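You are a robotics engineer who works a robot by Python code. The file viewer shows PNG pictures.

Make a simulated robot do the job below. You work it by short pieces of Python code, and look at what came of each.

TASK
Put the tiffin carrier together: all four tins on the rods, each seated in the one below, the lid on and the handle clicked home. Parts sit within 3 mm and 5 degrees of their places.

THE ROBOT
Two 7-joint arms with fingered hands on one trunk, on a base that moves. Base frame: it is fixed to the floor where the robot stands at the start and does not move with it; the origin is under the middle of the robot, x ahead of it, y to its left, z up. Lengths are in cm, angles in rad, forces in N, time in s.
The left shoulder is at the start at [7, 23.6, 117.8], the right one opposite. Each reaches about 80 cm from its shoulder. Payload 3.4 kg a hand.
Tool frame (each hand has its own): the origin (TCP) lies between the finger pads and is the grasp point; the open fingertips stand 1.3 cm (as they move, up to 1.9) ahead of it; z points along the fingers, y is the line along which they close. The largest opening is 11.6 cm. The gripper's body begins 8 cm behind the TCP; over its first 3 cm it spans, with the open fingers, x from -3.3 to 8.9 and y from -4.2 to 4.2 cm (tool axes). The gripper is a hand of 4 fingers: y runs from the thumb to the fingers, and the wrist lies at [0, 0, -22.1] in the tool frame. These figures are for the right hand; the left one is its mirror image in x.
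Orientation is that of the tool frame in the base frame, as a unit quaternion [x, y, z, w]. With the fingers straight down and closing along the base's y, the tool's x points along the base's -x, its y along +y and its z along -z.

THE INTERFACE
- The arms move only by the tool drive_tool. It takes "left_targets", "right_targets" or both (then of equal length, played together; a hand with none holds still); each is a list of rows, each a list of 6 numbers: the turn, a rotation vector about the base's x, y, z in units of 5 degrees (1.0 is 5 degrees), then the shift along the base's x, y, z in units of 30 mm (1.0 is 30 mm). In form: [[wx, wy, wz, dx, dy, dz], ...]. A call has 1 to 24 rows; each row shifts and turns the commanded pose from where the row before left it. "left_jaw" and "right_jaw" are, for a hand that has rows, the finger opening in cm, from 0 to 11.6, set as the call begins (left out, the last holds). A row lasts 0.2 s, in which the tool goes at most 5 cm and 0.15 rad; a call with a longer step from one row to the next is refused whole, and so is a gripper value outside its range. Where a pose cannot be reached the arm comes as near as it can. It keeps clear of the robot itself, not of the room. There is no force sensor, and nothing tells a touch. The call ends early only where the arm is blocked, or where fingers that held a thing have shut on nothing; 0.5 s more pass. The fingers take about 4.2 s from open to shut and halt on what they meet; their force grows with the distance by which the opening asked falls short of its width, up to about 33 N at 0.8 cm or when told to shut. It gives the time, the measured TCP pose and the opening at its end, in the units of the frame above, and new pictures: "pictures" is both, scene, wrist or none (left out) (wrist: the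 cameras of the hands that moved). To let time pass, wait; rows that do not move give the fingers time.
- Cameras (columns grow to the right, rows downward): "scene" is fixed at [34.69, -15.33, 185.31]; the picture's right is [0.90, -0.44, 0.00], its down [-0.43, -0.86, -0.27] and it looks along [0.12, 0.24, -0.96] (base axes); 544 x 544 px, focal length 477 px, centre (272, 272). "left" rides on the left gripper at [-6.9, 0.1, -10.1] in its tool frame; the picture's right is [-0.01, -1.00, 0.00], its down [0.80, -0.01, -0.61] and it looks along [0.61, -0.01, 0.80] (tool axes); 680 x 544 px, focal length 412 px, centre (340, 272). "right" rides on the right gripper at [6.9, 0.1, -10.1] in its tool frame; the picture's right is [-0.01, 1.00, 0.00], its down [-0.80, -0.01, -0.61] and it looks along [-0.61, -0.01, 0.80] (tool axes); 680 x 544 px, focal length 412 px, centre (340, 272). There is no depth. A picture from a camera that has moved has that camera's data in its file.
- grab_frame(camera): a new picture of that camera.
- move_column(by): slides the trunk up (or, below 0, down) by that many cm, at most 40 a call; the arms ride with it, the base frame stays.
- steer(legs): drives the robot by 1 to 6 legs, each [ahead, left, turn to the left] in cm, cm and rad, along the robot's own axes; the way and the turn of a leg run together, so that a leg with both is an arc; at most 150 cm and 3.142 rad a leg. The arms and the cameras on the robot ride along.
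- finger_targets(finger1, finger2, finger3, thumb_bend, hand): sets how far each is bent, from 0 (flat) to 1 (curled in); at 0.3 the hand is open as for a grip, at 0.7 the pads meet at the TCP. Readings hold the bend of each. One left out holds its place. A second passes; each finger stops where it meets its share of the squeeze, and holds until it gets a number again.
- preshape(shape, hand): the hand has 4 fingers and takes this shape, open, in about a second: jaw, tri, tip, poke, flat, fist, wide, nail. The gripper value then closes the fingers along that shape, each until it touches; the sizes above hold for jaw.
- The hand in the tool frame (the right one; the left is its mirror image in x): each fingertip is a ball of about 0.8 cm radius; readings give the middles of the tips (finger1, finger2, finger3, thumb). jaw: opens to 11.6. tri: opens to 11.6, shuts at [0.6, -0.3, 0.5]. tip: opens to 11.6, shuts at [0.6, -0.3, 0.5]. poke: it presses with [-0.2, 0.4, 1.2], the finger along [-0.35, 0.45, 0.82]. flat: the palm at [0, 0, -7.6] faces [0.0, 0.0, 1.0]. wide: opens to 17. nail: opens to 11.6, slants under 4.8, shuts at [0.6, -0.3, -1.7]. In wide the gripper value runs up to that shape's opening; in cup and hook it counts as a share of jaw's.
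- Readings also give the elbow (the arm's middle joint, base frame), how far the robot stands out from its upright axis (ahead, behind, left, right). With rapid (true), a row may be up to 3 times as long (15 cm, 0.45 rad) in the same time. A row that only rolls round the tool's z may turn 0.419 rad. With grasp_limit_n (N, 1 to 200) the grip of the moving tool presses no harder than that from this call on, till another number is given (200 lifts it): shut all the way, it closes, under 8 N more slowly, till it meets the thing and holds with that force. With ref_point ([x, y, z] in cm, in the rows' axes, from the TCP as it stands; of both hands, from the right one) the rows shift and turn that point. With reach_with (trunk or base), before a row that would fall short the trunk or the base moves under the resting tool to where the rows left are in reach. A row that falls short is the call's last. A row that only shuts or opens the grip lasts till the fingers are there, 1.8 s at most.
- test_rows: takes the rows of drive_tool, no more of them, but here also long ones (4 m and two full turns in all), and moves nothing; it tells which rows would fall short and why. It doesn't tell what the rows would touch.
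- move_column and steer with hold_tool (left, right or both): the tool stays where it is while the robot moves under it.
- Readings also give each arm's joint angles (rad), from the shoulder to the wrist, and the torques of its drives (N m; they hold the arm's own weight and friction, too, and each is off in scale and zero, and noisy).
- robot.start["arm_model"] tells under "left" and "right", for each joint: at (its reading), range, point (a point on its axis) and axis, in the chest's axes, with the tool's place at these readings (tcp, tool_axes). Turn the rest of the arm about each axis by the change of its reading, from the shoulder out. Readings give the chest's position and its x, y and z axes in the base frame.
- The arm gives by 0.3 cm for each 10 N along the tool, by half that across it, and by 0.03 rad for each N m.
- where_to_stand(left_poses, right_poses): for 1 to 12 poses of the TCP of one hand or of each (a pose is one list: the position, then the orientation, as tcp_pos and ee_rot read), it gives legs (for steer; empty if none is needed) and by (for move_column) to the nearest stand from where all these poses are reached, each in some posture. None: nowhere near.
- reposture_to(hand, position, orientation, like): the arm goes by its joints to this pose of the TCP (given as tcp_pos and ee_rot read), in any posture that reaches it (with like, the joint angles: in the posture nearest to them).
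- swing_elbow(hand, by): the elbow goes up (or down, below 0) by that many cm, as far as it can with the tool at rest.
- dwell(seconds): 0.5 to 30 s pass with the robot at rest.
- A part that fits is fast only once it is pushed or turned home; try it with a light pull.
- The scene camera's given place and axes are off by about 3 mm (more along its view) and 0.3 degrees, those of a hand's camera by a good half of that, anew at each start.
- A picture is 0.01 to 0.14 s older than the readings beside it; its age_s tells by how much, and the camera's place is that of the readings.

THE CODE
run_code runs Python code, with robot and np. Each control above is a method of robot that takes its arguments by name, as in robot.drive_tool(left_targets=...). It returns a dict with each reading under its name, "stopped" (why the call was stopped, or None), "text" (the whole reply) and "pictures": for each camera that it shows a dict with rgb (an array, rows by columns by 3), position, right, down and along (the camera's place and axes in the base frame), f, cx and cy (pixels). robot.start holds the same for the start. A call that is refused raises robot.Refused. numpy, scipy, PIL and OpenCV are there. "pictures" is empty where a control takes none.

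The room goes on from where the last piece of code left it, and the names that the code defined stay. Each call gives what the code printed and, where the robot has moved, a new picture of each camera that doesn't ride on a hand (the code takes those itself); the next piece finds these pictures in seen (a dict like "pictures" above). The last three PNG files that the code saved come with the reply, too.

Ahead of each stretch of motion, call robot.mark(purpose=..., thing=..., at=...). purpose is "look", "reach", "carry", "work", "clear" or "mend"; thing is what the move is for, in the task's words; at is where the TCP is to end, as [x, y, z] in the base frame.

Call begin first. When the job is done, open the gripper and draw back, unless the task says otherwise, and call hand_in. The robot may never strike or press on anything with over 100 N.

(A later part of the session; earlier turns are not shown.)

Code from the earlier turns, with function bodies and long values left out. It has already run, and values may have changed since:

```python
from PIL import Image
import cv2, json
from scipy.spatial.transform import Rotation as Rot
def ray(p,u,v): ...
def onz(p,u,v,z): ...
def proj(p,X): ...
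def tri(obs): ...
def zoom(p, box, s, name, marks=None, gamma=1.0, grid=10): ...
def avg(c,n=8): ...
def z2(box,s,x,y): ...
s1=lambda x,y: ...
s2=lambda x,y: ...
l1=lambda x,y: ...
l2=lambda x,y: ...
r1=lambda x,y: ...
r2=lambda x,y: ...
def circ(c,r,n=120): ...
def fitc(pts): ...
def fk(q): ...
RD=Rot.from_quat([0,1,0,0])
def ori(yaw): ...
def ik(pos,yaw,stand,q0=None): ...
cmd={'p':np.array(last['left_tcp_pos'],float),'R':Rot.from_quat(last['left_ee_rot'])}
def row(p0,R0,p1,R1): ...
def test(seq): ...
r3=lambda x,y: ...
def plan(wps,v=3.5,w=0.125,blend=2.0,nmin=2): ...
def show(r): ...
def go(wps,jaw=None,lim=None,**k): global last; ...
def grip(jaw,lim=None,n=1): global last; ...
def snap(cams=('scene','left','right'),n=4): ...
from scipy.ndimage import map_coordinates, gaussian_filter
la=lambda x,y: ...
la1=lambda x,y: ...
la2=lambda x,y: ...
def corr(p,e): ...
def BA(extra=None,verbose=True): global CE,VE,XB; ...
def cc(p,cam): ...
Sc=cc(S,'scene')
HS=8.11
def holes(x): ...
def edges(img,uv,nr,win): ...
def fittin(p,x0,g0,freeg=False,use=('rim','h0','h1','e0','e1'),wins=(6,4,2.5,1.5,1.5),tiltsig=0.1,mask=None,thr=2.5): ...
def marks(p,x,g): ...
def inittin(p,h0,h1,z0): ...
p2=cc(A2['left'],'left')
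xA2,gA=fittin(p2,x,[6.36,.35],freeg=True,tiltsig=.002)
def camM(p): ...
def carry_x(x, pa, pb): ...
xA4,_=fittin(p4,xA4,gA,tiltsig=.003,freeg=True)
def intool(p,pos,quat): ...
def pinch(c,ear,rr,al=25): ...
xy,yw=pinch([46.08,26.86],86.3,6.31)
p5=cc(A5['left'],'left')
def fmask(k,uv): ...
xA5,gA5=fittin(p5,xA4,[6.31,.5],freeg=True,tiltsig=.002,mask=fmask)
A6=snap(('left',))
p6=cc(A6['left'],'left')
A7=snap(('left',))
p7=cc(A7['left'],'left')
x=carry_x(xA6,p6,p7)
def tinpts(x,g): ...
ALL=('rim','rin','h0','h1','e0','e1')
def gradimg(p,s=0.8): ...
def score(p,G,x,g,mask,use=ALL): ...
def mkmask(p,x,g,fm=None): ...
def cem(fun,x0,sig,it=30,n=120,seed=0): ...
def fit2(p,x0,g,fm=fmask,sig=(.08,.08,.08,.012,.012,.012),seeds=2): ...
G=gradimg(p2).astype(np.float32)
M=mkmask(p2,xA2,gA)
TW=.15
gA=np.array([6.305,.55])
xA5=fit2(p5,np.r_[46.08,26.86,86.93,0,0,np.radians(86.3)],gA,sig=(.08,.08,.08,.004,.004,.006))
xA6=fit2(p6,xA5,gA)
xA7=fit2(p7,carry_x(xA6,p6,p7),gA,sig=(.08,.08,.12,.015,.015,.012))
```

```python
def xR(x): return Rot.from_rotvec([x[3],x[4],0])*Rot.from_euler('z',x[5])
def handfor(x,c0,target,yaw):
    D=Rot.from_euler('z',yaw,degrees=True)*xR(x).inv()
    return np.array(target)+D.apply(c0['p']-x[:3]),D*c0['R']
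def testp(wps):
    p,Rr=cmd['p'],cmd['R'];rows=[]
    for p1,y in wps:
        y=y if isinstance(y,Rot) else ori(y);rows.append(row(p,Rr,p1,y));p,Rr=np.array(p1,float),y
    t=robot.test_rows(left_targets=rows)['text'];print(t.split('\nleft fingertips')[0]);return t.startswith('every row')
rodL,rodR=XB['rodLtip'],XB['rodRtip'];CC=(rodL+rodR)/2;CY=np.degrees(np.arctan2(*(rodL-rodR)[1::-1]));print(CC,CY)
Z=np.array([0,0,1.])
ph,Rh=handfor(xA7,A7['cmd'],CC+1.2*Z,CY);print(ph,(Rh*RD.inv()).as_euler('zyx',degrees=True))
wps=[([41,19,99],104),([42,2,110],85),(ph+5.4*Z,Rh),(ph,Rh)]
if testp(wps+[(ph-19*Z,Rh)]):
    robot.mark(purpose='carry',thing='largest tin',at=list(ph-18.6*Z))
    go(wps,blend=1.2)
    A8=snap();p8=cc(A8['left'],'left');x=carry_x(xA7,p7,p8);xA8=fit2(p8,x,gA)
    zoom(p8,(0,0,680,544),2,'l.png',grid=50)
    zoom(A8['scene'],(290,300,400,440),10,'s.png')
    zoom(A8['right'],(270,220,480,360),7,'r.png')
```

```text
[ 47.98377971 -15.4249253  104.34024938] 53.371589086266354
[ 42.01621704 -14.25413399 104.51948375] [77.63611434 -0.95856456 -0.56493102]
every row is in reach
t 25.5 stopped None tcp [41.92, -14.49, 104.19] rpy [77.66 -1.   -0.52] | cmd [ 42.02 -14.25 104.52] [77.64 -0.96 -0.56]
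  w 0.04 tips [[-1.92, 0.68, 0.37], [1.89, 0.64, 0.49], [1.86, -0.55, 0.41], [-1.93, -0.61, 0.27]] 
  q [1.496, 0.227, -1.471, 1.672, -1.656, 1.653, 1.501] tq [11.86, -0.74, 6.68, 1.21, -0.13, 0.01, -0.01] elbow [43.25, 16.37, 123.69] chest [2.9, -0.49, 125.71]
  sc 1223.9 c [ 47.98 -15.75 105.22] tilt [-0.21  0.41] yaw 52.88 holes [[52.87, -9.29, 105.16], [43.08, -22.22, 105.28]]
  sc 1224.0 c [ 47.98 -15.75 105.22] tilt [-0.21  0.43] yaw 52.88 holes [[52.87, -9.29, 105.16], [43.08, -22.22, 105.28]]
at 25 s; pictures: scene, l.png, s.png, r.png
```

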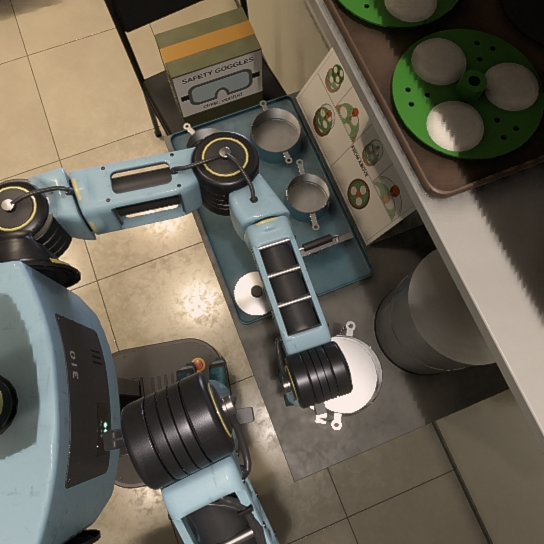

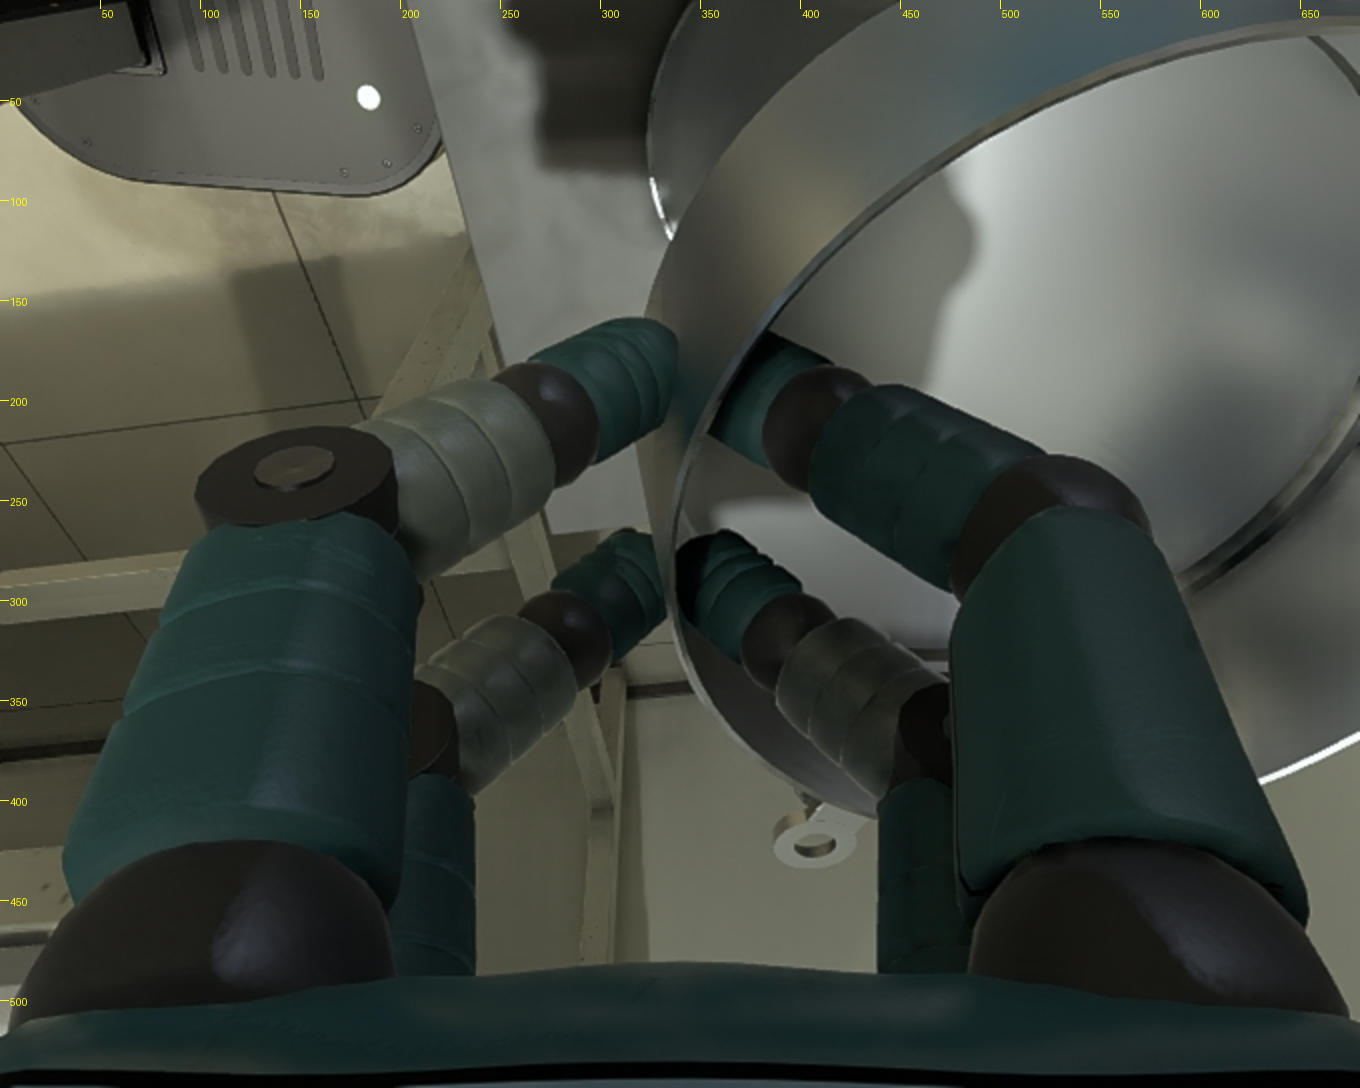

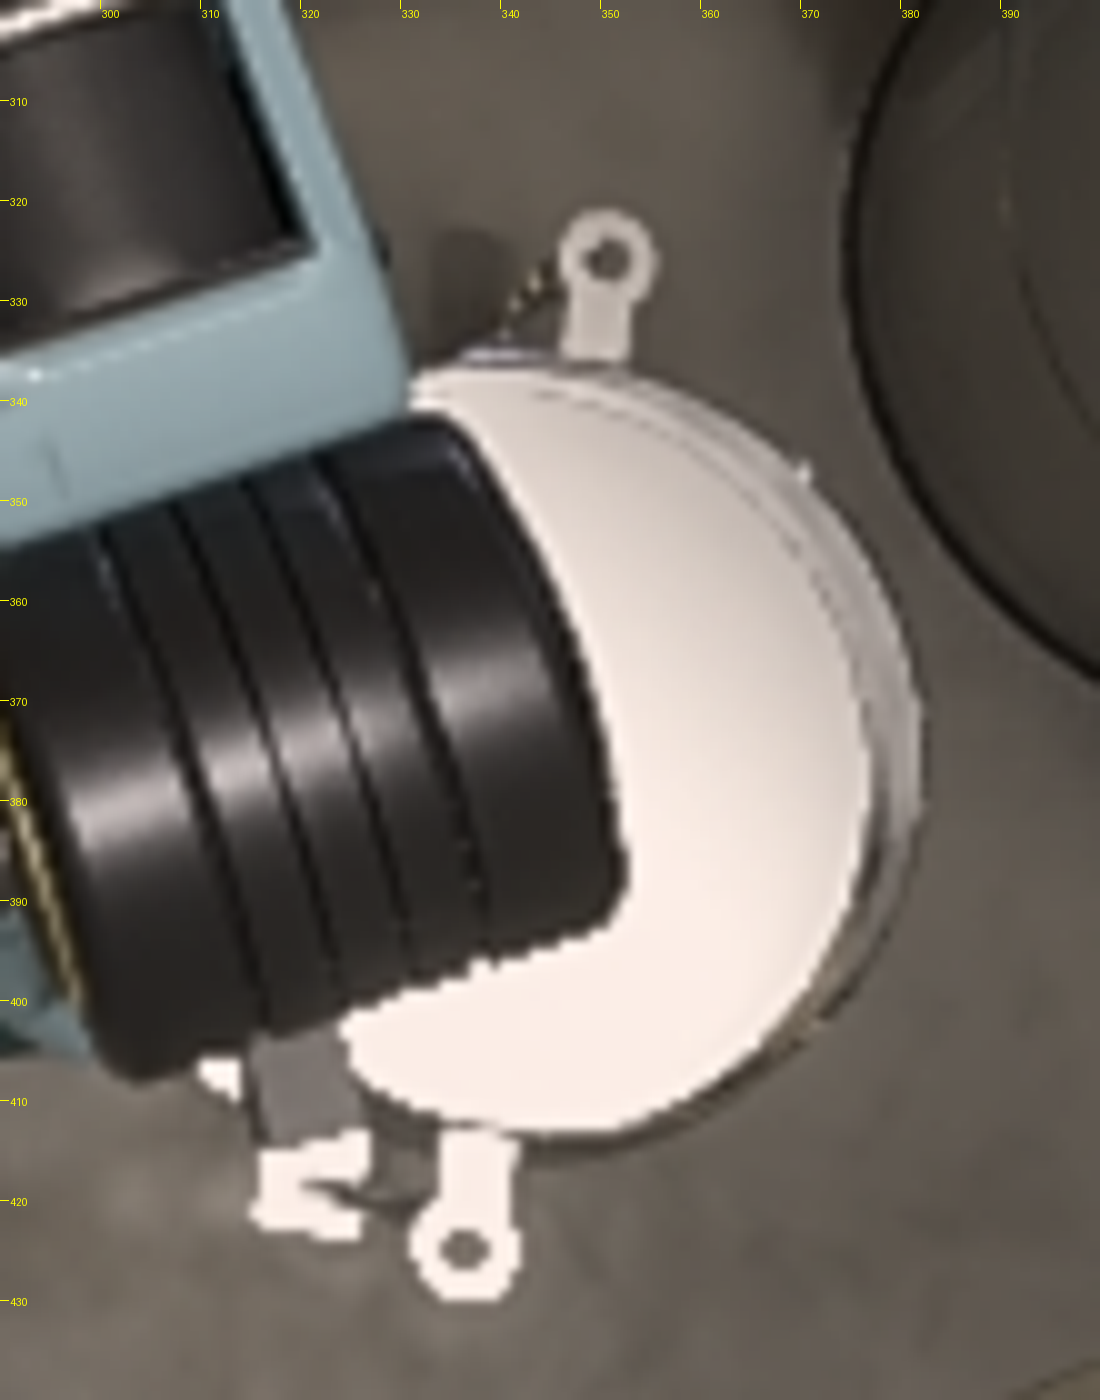

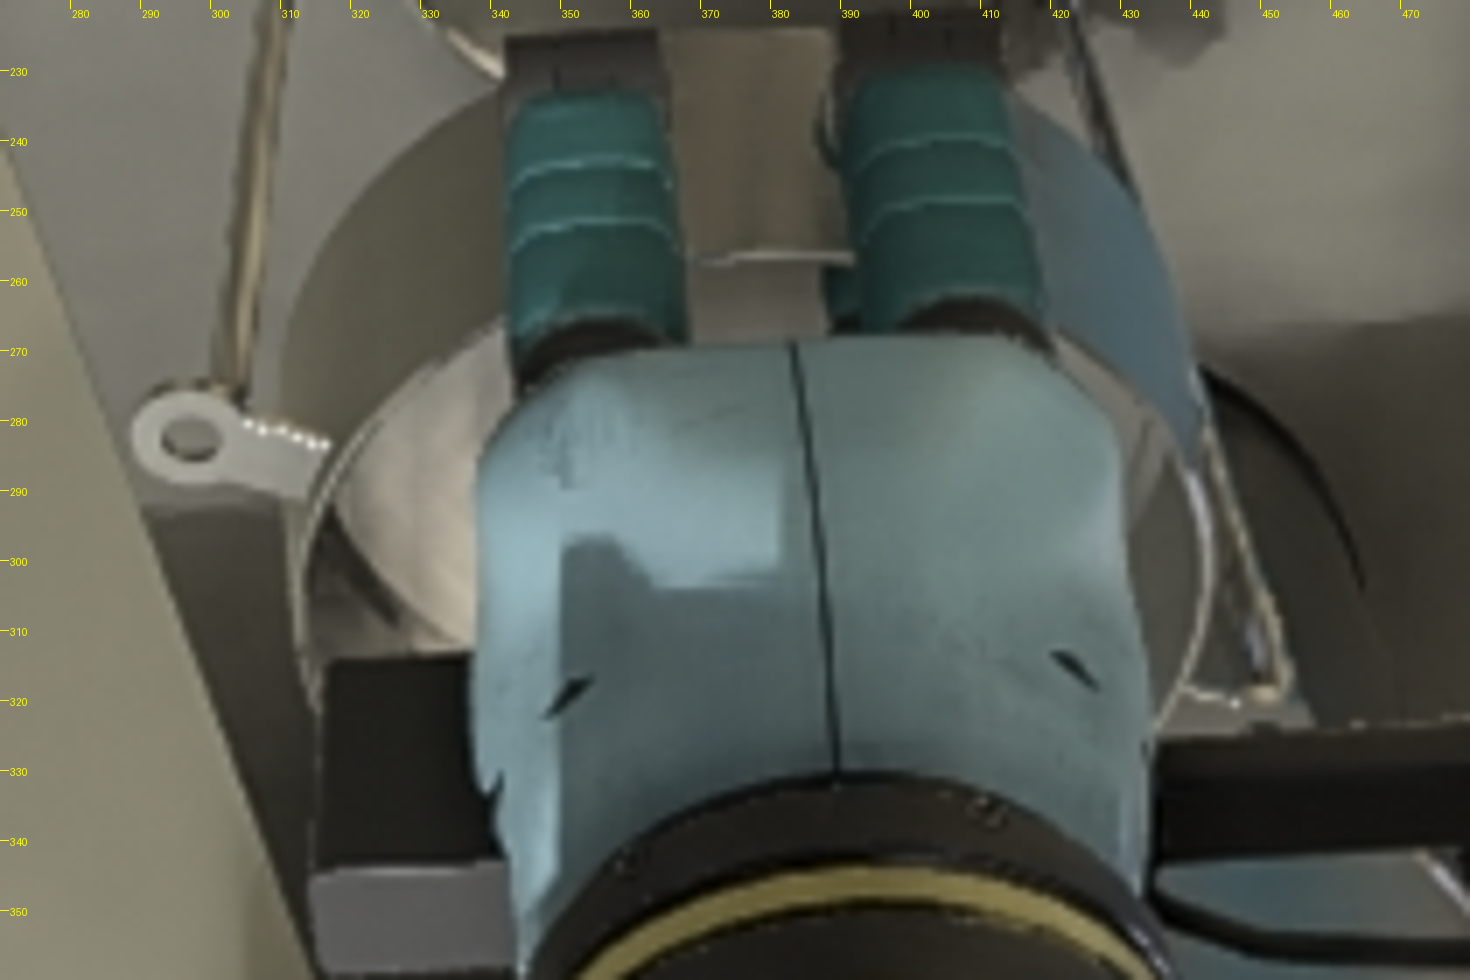

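```python
def ringfit(p,X,dirn,sig=.15):
    # centre of an ear (hole + outer ring) on the plane z=X[2]; dirn: outward direction
    G=gradimg(p,.6).astype(np.float32);a=np.linspace(0,2*np.pi,40,endpoint=False);out=np.cos(a)*dirn[0]+np.sin(a)*dirn[1]>-.6
    def sc(c):
        t=0
        for r_,ok,wt in ((.42,np.ones(40,bool),.5),(.82,out,1)):
            uv=proj(p,circ([c[0],c[1],X[2]],r_,40));tg=np.roll(uv,-1,0)-np.roll(uv,1,0);tg/=np.linalg.norm(tg,axis=1)[:,None];nr=np.c_[tg[:,1],-tg[:,0]]
            m=(uv-.5).astype(np.float32)
            gx=cv2.remap(G[0],m[None,:,0],m[None,:,1],cv2.INTER_CUBIC)[0];gy=cv2.remap(G[1],m[None,:,0],m[None,:,1],cv2.INTER_CUBIC)[0]
            t+=wt*np.sqrt(1+np.linalg.norm(gx*nr[:,:1]+gy*nr[:,1:],axis=1))[ok].sum()
        return t
    s,c=cem(sc,X[:2],[sig,sig],it=12,n=80);c=np.r_[c,X[2]];return c,proj(p,c)
U=np.array([np.cos(np.radians(CY)),np.sin(np.radians(CY))])
def ears(sn,x):
    h=holes(x);ps=cc(sn['scene'],'scene');pr=cc(sn['right'],'right')
    a,ua=ringfit(ps,h[0],U);b,ub=ringfit(ps,h[1],-U);c,uc=ringfit(pr,h[1],-U)
    print('hand ',h.round(2).tolist());print('scene',a.round(2),b.round(2),ua.round(1),ub.round(1),'sp',np.linalg.norm(a-b).round(2),'c',((a+b)/2).round(2),'yaw',np.degrees(np.arctan2(*(a-b)[1::-1])).round(2));print('right',c.round(2),uc.round(1),'tri',tri([(ps,*ub),(pr,*uc)]))
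    return a,b,c,ua,ub,uc
e8=ears(A8,xA8);print('rods',rodL.round(2),rodR.round(2))
def rodmarks(p,z0=82.1,r=.25):
    out=[]
    for rd in (rodL,rodR):
        d=rd-p['position'];n=np.array([-d[1],d[0],0]);n/=np.linalg.norm(n)
        for z in np.arange(rd[2],z0,-.5):
            for s_ in (-1,1): out.append(proj(p,np.r_[rd[:2],z]+s_*r*n))
        out.append(proj(p,rd))
    return out
pr=cc(A8['right'],'right')
zoom(pr,(280,150,470,330),8,'r.png',marks=rodmarks(pr))
zoom(p8,(370,380,450,445),16,'l.png',marks=rodmarks(p8))
zoom(Sc,(305,315,365,430),12,'s.png',marks=rodmarks(Sc)[::5]+[proj(Sc,rodL),proj(Sc,rodR)])
```

```text
hand  [[52.87, -9.29, 105.16], [43.08, -22.22, 105.28]]
scene [ 52.75  -9.41 105.16] [ 43.   -22.33 105.28] [350.8 326.1] [336.5 424.9] sp 16.19 c [ 47.87 -15.87 105.22] yaw 52.95
right [ 42.97 -22.32 105.28] [297.4 282.9] tri (array([ 43.00160685, -22.33759504, 105.23812304]), [array([0., 0.]), array([0., 0.])])
rods [ 52.82  -8.92 104.34] [ 43.15 -21.93 104.34]
at 25 s; pictures: r.png, l.png, s.png
```

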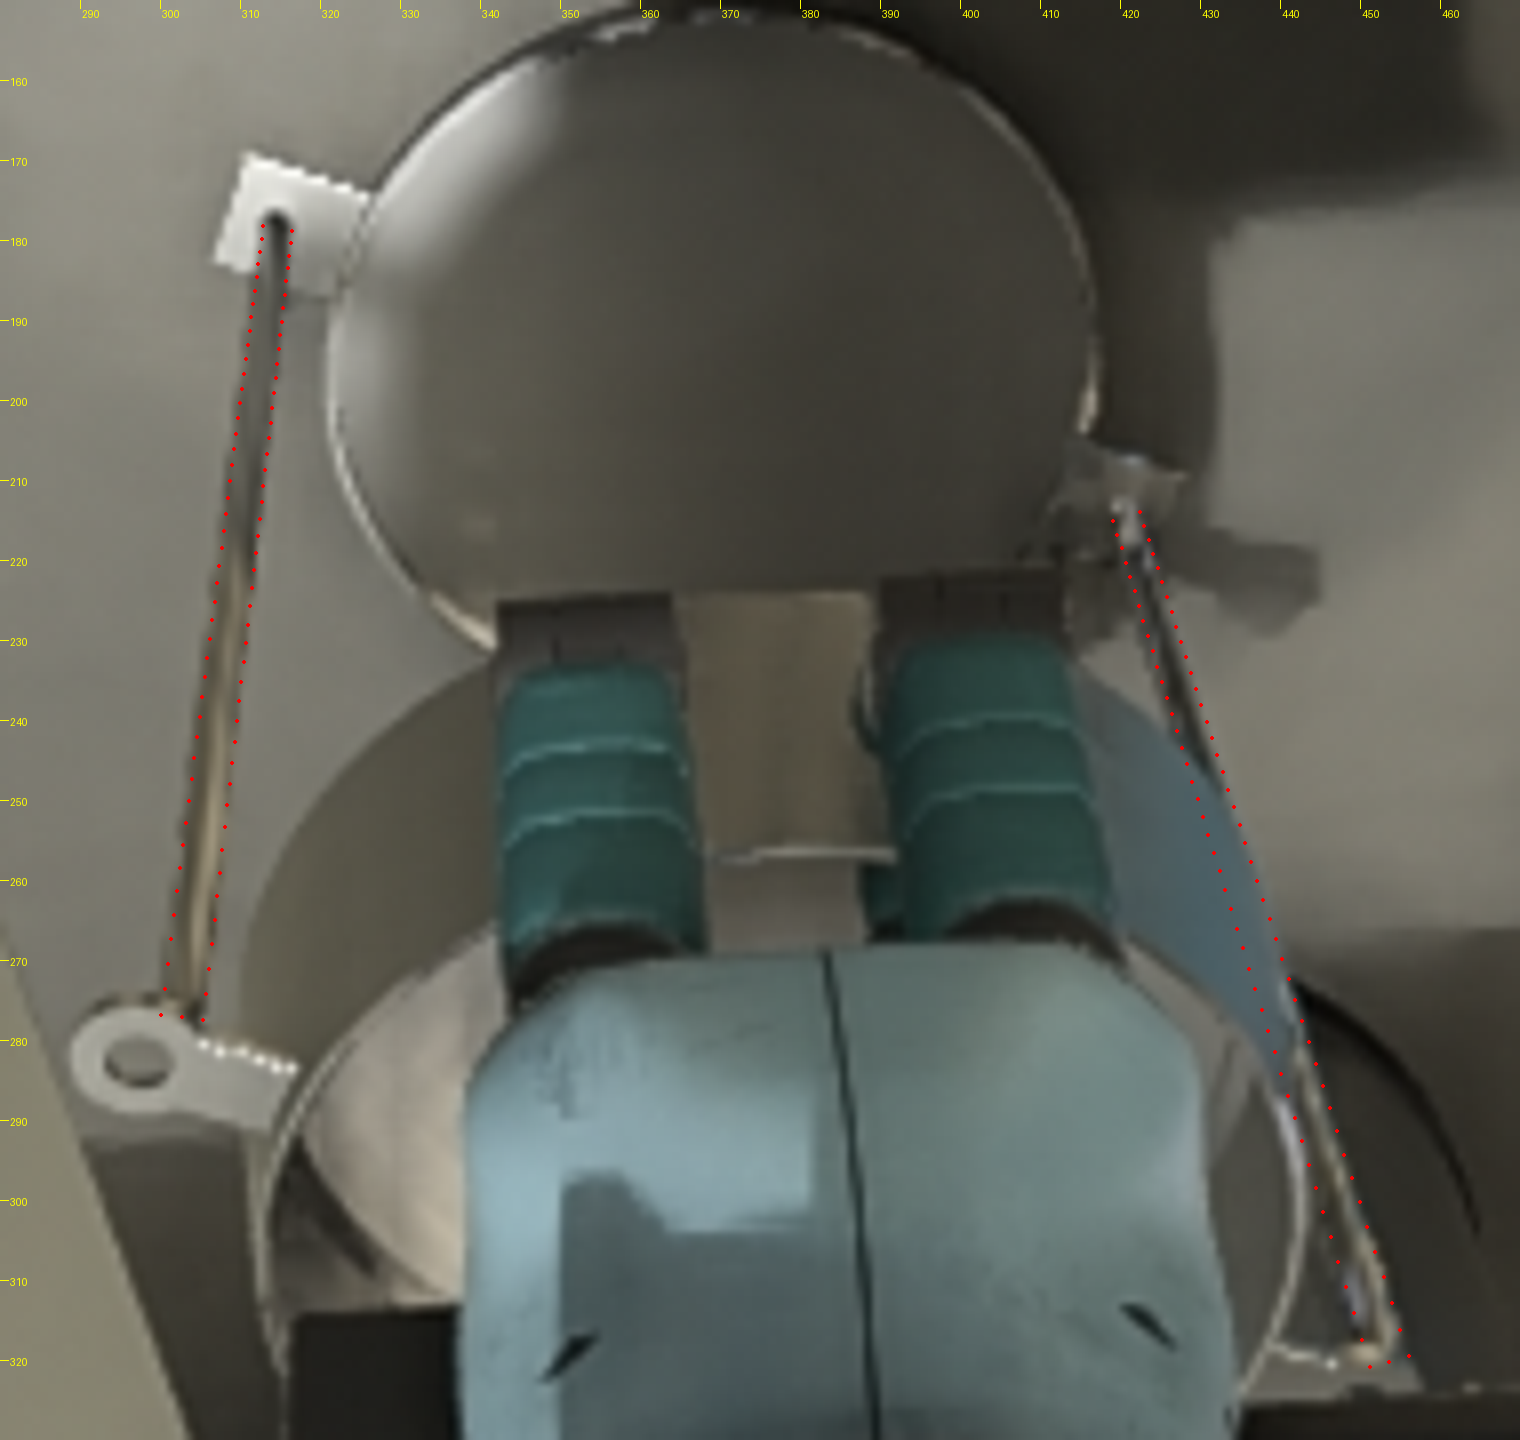

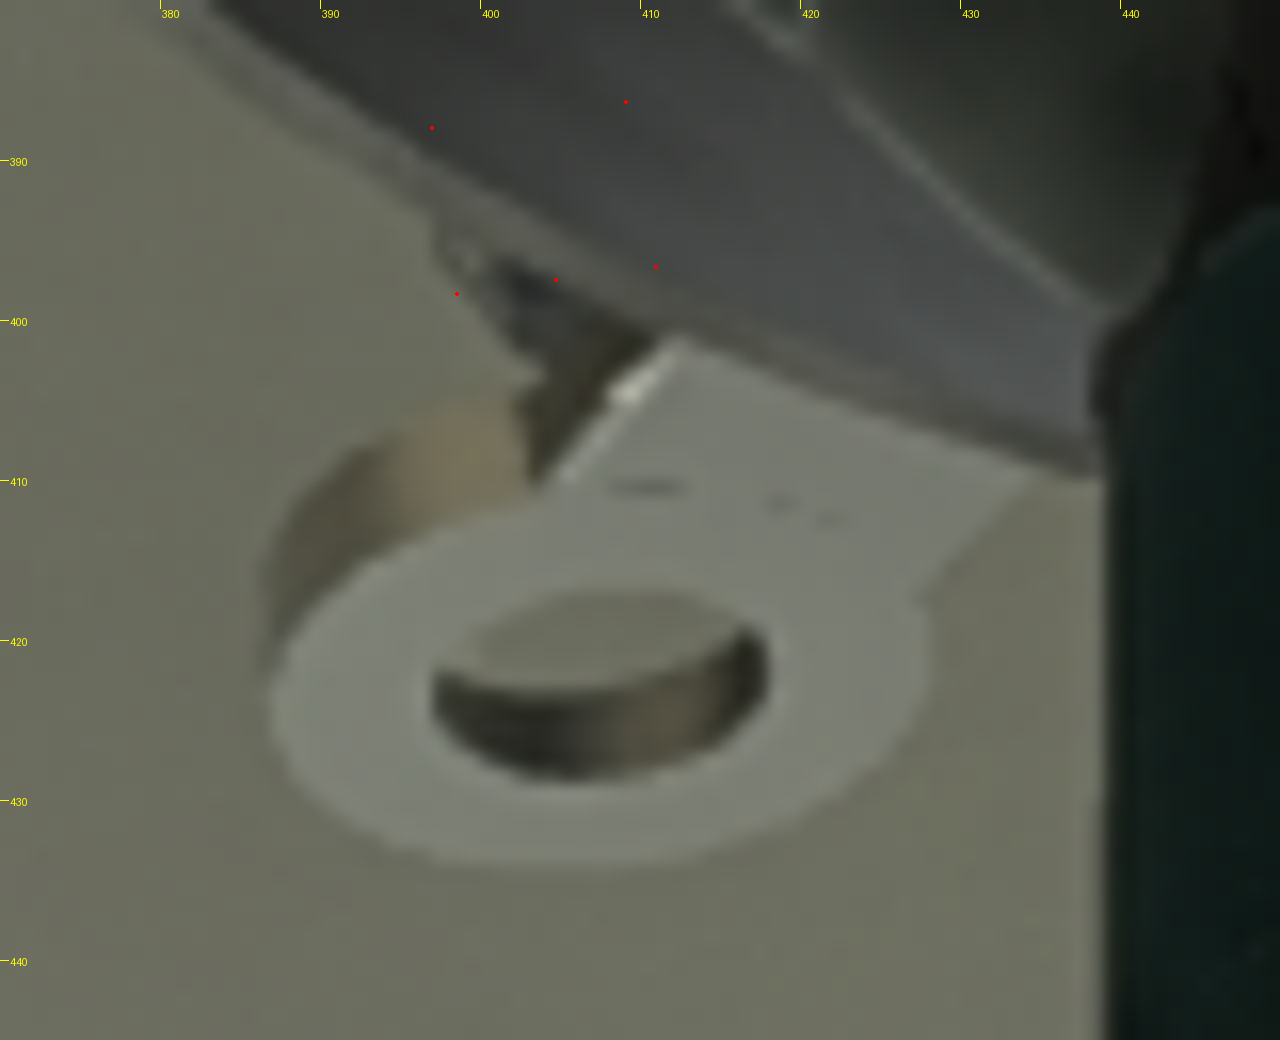

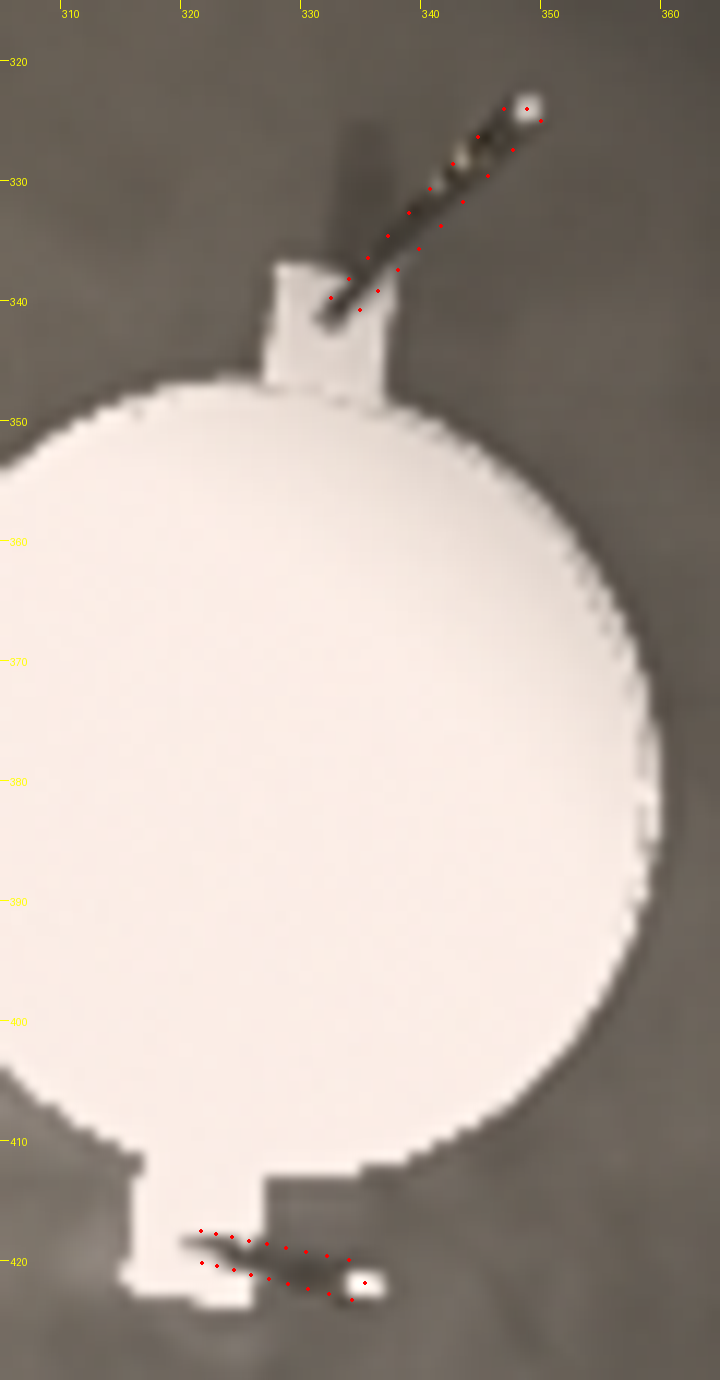

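```python
def nudge(c,d,dyaw=0,tilt=(0,0)):
    D=Rot.from_rotvec([tilt[0],tilt[1],np.radians(dyaw)])
    return c+np.array(d)+D.apply(cmd['p']-c),D*cmd['R']
go([nudge(xA8[:3],[.11,.44,-.15],.42,-xA8[3:5]*.8)])
A9=snap();p9=cc(A9['left'],'left');xA9=fit2(p9,carry_x(xA8,p8,p9),gA,seeds=1);e9=ears(A9,xA9)
def views(sn):
    pl=cc(sn['left'],'left');pr=cc(sn['right'],'right')
    zoom(pl,(350,380,450,470),8,'a.png',marks=rodmarks(pl));zoom(pr,(275,250,335,310),12,'b.png');zoom(sn['scene'],(320,312,380,432),6,'c.png')
    ims=[Image.open(f) for f in ('a.png','b.png','c.png')];W=Image.new('RGB',(sum(i.width for i in ims),720));x=0
    for i in ims: W.paste(i,(x,0));x+=i.width
    import os
    for f in ('a.png','b.png','c.png'): os.remove(f)
    W.save('v.png')
views(A9)
```

```text
t 26.5 stopped None tcp [42.09, -13.85, 104.01] rpy [78.07 -1.08 -0.6 ] | cmd [ 42.12 -13.86 104.34] [78.05 -1.3  -0.39]
  w 0.04 tips [[-1.92, 0.68, 0.37], [1.89, 0.64, 0.49], [1.86, -0.55, 0.41], [-1.93, -0.61, 0.27]] 
  q [1.492, 0.25, -1.471, 1.698, -1.66, 1.649, 1.51] tq [11.95, -1.5, 6.71, 0.77, -0.13, 0.05, -0.01] elbow [43.24, 16.74, 123.76] chest [2.9, -0.49, 125.71]
  sc 1242.8 c [ 48.   -15.12 105.16] tilt [-0.45  0.33] yaw 53.43 holes [[52.84, -8.61, 105.08], [43.17, -21.63, 105.24]]
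hand  [[52.84, -8.61, 105.08], [43.17, -21.63, 105.24]]
scene [ 52.83  -8.67 105.08] [ 43.19 -21.69 105.24] [349. 322.] [335.6 420.5] sp 16.2 c [ 48.01 -15.18 105.16] yaw 53.48
right [ 43.11 -21.68 105.24] [304.5 282.1] tri (array([ 43.19823089, -21.70921049, 105.11853172]), [array([0. , 0.1]), array([0.1, 0. ])])
at 27 s; pictures: scene, v.png
```

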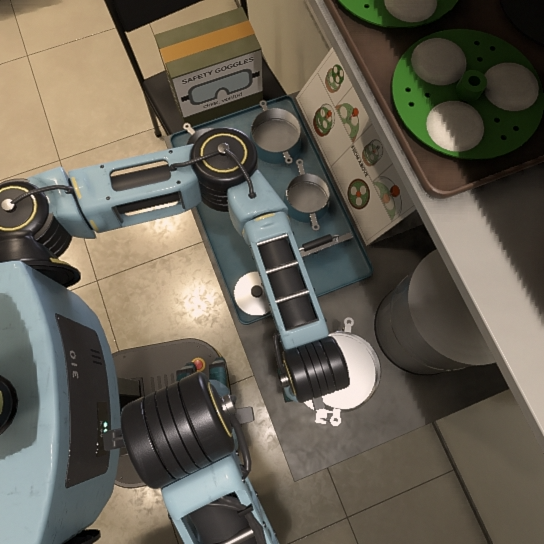

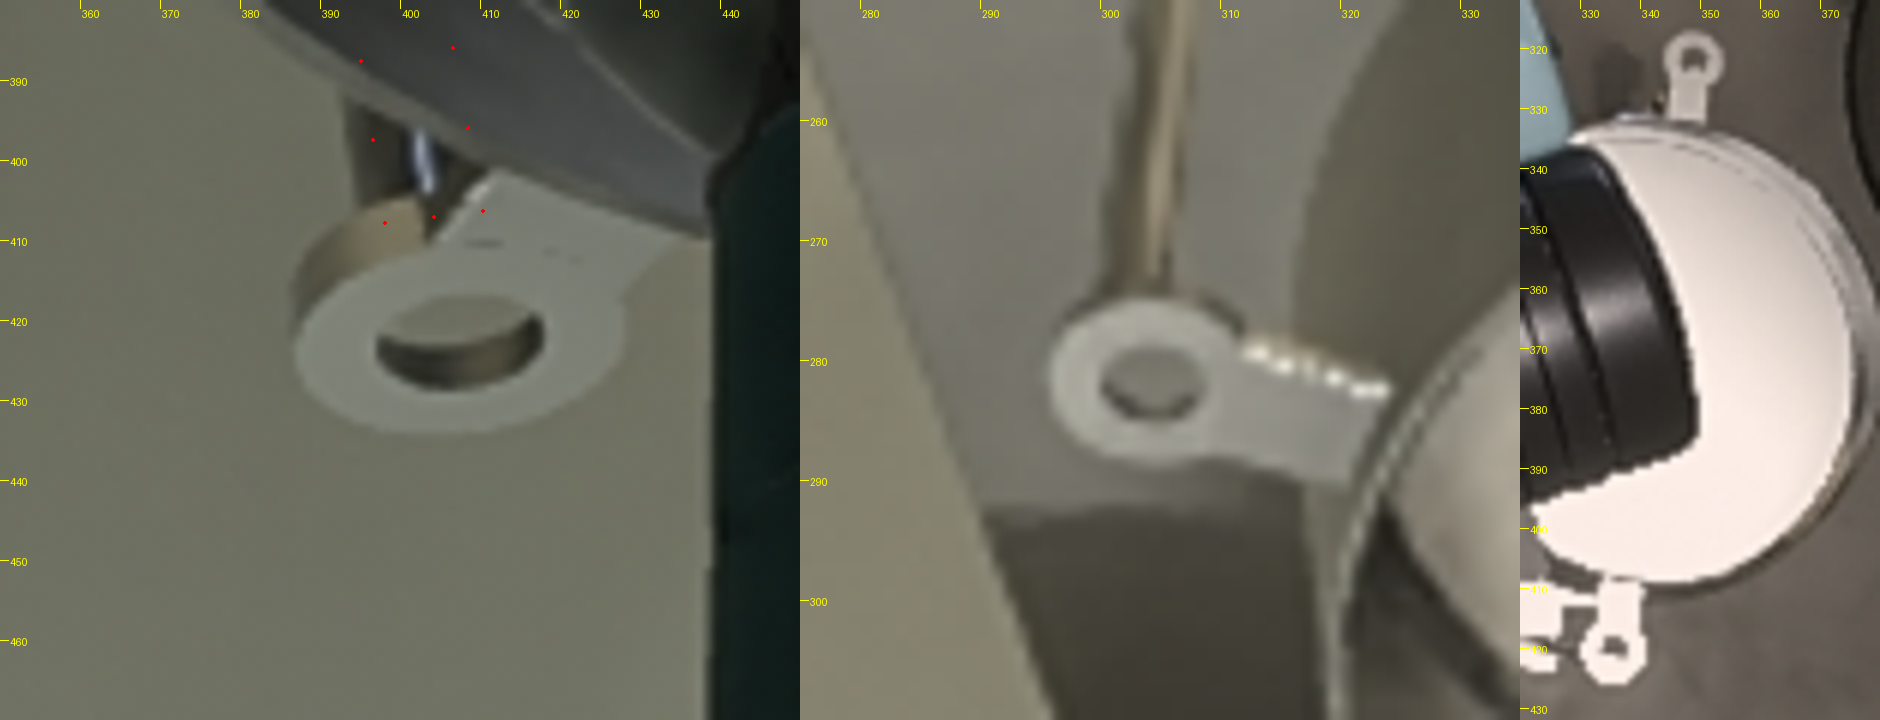

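```python
go([(cmd['p']+[-.02,-.07,-.3],cmd['R']),(cmd['p']+[-.02,-.07,-1.2],cmd['R'])],v=.5,blend=0)
A10=snap();p10=cc(A10['left'],'left');xA10=fit2(p10,carry_x(xA9,p9,p10),gA,seeds=1);e10=ears(A10,xA10);views(A10)
```

```text
t 27.8 stopped None tcp [42.03, -13.9, 103.05] rpy [77.98 -1.24 -0.62] | cmd [ 42.1  -13.93 103.14] [78.05 -1.3  -0.39]
  w 0.06 tips [[-1.92, 0.62, 0.47], [1.89, 0.64, 0.49], [1.86, -0.55, 0.41], [-1.93, -0.61, 0.27]] 
  q [1.477, 0.251, -1.489, 1.702, -1.679, 1.632, 1.51] tq [11.6, -0.31, 6.01, 1.13, -0.16, 0.3, 0.1] elbow [42.91, 17.04, 123.58] chest [2.9, -0.52, 125.71]
  sc 1263.8 c [ 48.13 -15.22 104.07] tilt [-0.59  0.08] yaw 53.19 holes [[52.98, -8.73, 103.99], [43.27, -21.72, 104.14]]
hand  [[52.98, -8.73, 103.99], [43.27, -21.72, 104.14]]
scene [ 52.78  -8.81 103.99] [ 43.03 -21.74 104.14] [348.1 324. ] [334.  421.1] sp 16.19 c [ 47.9  -15.27 104.07] yaw 52.95
right [ 43.   -21.73 104.14] [304.6 274.2] tri (array([ 43.02942856, -21.74169558, 104.10339519]), [array([0., 0.]), array([0., 0.])])
at 28 s; pictures: scene, v.png
```

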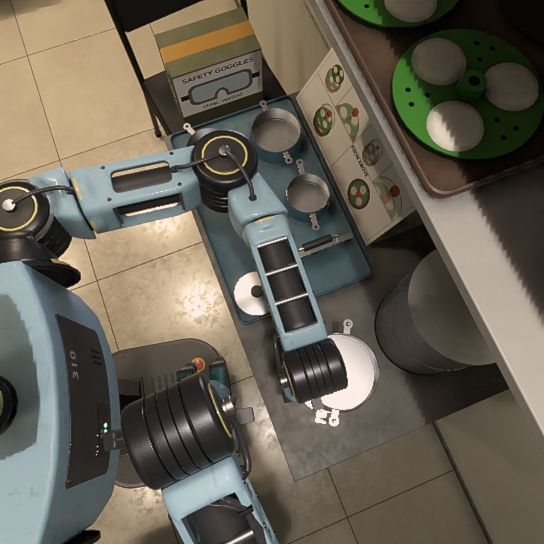

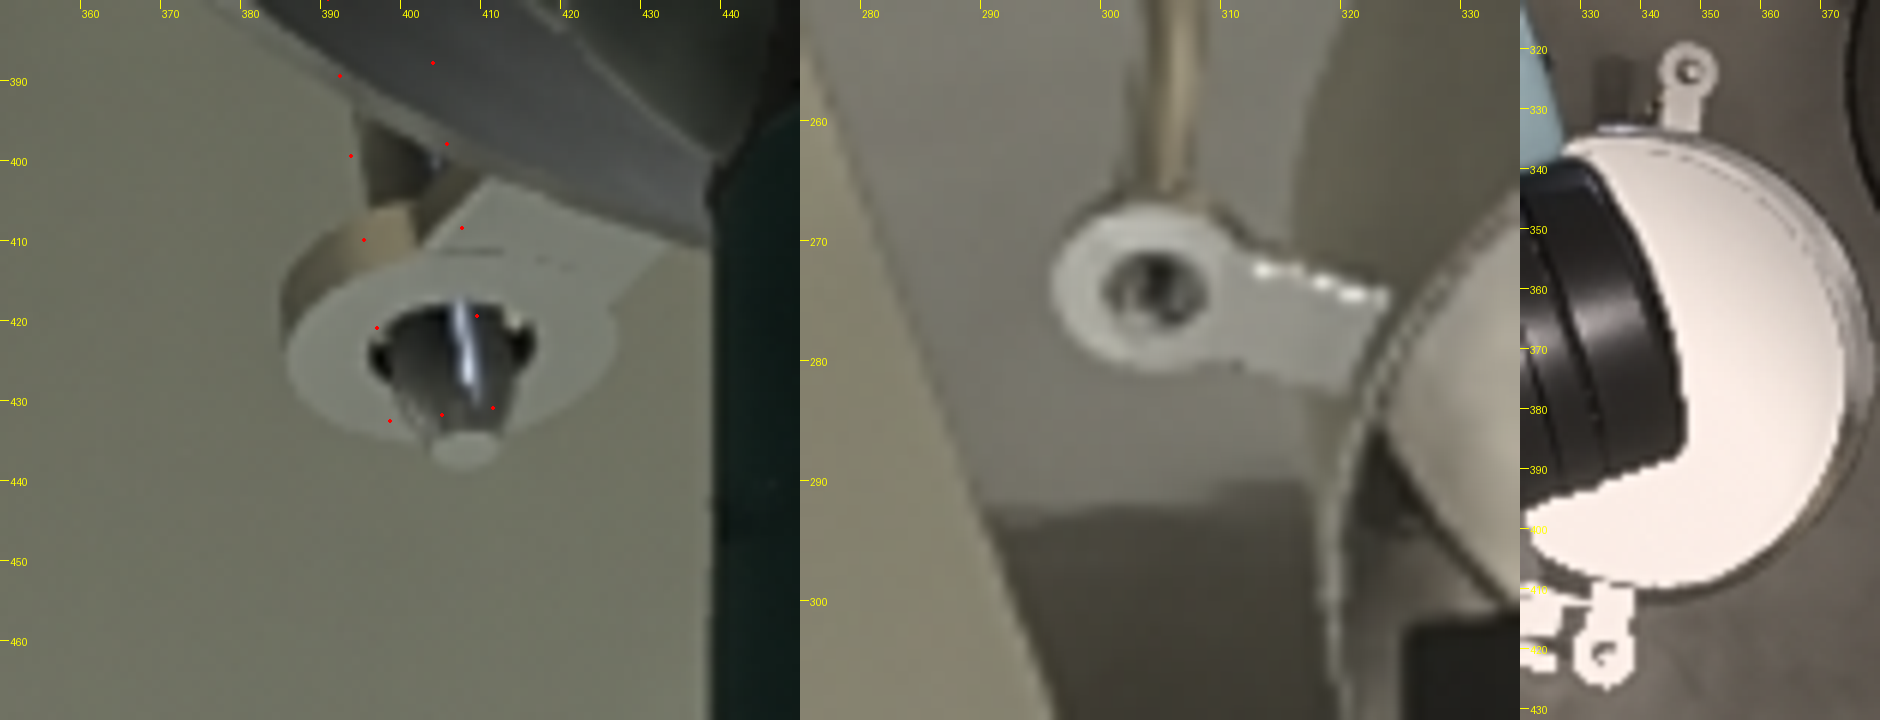

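```python
def shift(pa,pb,box):
    a=pa['rgb'][box[1]:box[3],box[0]:box[2]].mean(2).astype(np.float32);b=pb['rgb'][box[1]:box[3],box[0]:box[2]].mean(2).astype(np.float32)
    try: cc_,w=cv2.findTransformECC(a,b,np.eye(2,3,dtype=np.float32),cv2.MOTION_TRANSLATION,(3,100,1e-5),None,1)
    except Exception as e: return None
    return w[:,2].round(2),round(cc_,2)
def basechk(a,b):
    print('tabR',shift(a['right'],b['right'],(302,164,324,187)),'table corner',shift(a['right'],b['right'],(215,100,260,140)),'rod',shift(a['right'],b['right'],(296,225,316,250)))
basechk(A8,A9);basechk(A8,A10)
go([(cmd['p']+[.03,-.12,-1.5],cmd['R']),(cmd['p']+[.03,-.12,-9],cmd['R'])],v=1.5,blend=0)
A11=snap();p11=cc(A11['left'],'left');xA11=fit2(p11,carry_x(xA10,p10,p11),gA,seeds=1);e11=ears(A11,xA11);basechk(A8,A11)
def views(sn,x):
    pl=cc(sn['left'],'left');pr=cc(sn['right'],'right');h=holes(x)
    u=proj(pl,h[1]).astype(int);zoom(pl,(u[0]-40,u[1]-45,u[0]+40,u[1]+45),8,'a.png')
    u=proj(pr,h[1]).astype(int);zoom(pr,(u[0]-25,u[1]-30,u[0]+30,u[1]+30),12,'b.png')
    u=proj(Sc,x[:3]).astype(int);zoom(sn['scene'],(u[0]-30,u[1]-60,u[0]+45,u[1]+60),6,'c.png')
    ims=[Image.open(f) for f in ('a.png','b.png','c.png')];W=Image.new('RGB',(sum(i.width for i in ims),720));x=0
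    for i in ims: W.paste(i,(x,0));x+=i.width
    import os
    for f in ('a.png','b.png','c.png'): os.remove(f)
    W.save('v.png')
views(A11,xA11)
```

```text
tabR (array([-0.13, -0.03], dtype=float32), 0.98) table corner (array([-0.05, -0.04], dtype=float32), 1.0) rod (array([ 0.05, -1.32], dtype=float32), 0.89)
tabR (array([ 0.29, -0.26], dtype=float32), 0.88) table corner (array([0.03, 0.01], dtype=float32), 1.0) rod (array([-0.16,  3.13], dtype=float32), 0.82)
t 29.9 stopped None tcp [41.81, -13.9, 94.06] rpy [78.14 -1.17 -0.53] | cmd [ 42.13 -14.05  94.14] [78.05 -1.3  -0.39]
  w 0.0 tips [[-1.92, 0.62, 0.47], [1.89, 0.64, 0.49], [1.86, -0.55, 0.41], [-1.84, -0.65, 0.39]] 
  q [1.34, 0.241, -1.614, 1.646, -1.826, 1.48, 1.492] tq [11.59, -1.12, 6.21, 1.97, -0.2, 0.18, -0.03] elbow [42.11, 17.01, 119.2] chest [2.91, -0.5, 125.71]
  sc 1199.2 c [ 47.89 -15.22  94.95] tilt [-0.9   0.61] yaw 53.06 holes [[52.76, -8.74, 94.8], [43.02, -21.7, 95.1]]
hand  [[52.76, -8.74, 94.8], [43.02, -21.7, 95.1]]
scene [52.73 -8.83 94.8 ] [ 43.05 -21.81  95.1 ] [340.4 332.3] [327.9 420. ] sp 16.19 c [ 47.89 -15.32  94.95] yaw 53.27
right [ 43.05 -21.81  95.1 ] [309.7 225.6] tri (array([ 43.04953205, -21.80625401,  95.10491795]), [array([0., 0.]), array([0., 0.])])
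tabR (array([ 0.26, -0.46], dtype=float32), 0.87) table corner (array([ 0.01, -0.09], dtype=float32), 0.99) rod (array([-0.35,  3.28], dtype=float32), 0.74)
at 30 s; pictures: scene, v.png
```

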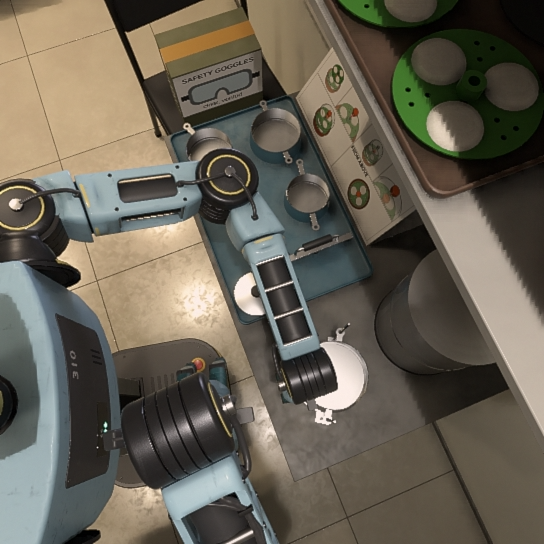

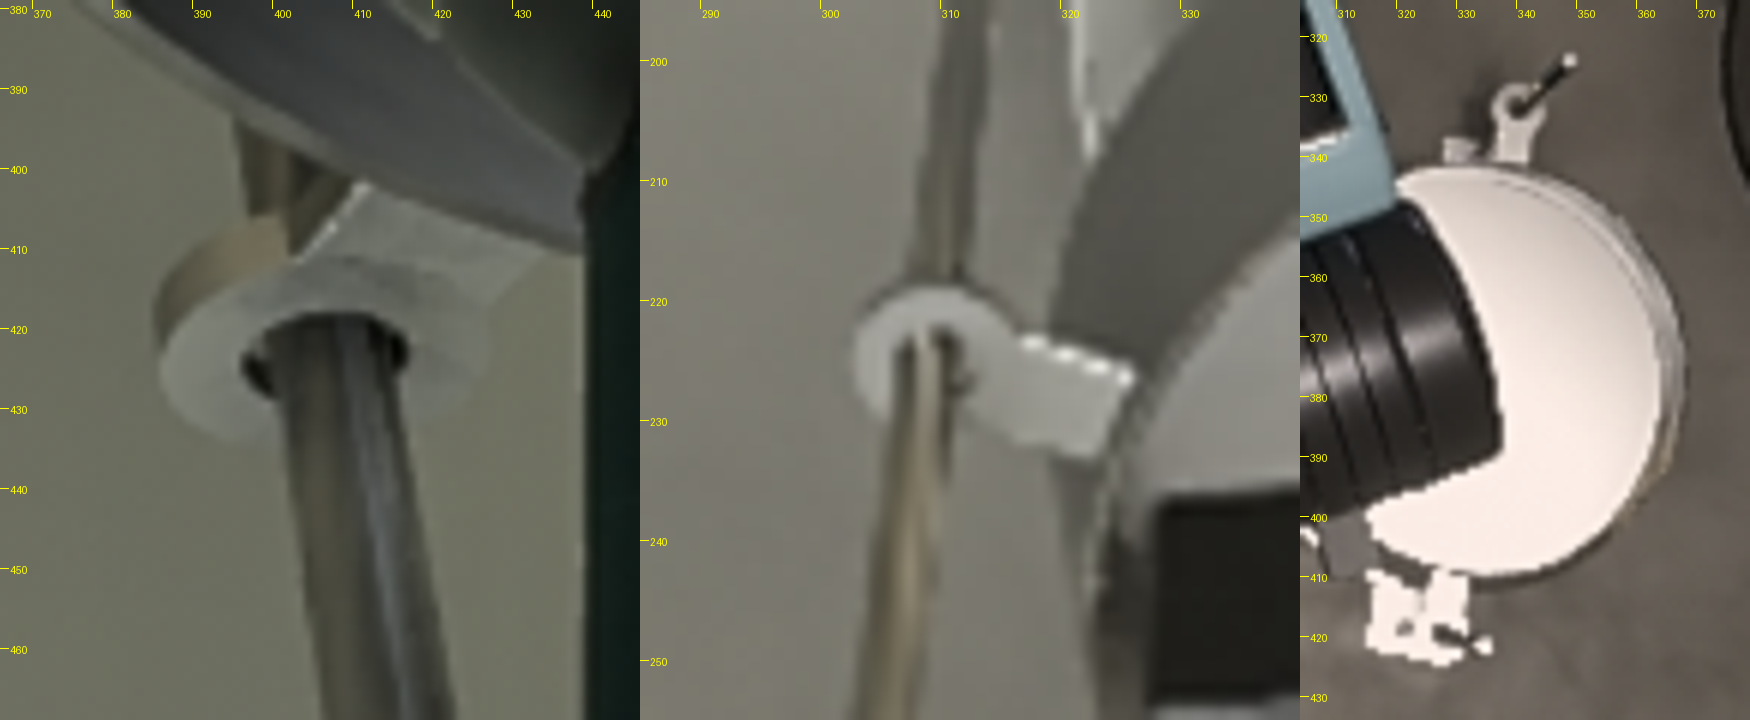

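```python
pe,Re=nudge(xA11[:3],[.05,-.08,-8.05],.1,-xA11[3:5]*.8)
go([(pe,Re)],v=1.2)
A12=snap();p12=cc(A12['left'],'left');x=carry_x(xA11,p11,p12);print(x[:3].round(2),np.degrees(x[3:]).round(2));xA12=fit2(p12,x,gA,seeds=2);e12=ears(A12,xA12);views(A12,xA12)
zoom(A12['right'],(280,120,480,340),6,'r.png')
```

```text
t 32.1 stopped None tcp [42.14, -14.06, 85.98] rpy [77.98 -1.32  0.19] | cmd [ 42.18 -14.13  86.05] [78.15 -1.79  0.33]
  w 0.0 tips [[-1.92, 0.62, 0.47], [1.89, 0.64, 0.49], [1.86, -0.55, 0.41], [-1.84, -0.65, 0.39]] 
  q [1.22, 0.182, -1.716, 1.491, -1.934, 1.351, 1.449] tq [11.68, -2.21, 5.64, 2.16, -0.3, -0.01, 0.0] elbow [41.17, 15.42, 116.07] chest [2.89, -0.49, 125.71]
[ 48.16 -15.26  86.88] [ 0.05  0.34 53.05]
  sc 1246.0 c [ 48.17 -15.24  86.89] tilt [0.15 0.46] yaw 53.14 holes [[53.03, -8.75, 86.87], [43.3, -21.73, 86.91]]
  sc 1246.2 c [ 48.17 -15.24  86.89] tilt [0.16 0.46] yaw 53.15 holes [[53.03, -8.75, 86.87], [43.3, -21.73, 86.91]]
hand  [[53.03, -8.75, 86.87], [43.3, -21.73, 86.91]]
scene [52.92 -8.87 86.87] [ 43.16 -22.    86.91] [336. 338.] [324.1 419.7] sp 16.36 c [ 48.04 -15.44  86.89] yaw 53.37
right [ 43.19 -21.92  86.91] [313.2 193.9] tri (array([ 43.17482989, -21.95987096,  86.91358055]), [array([-0. , -0.3]), array([-0.4, -0. ])])
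at 32 s; pictures: scene, v.png, r.png
```

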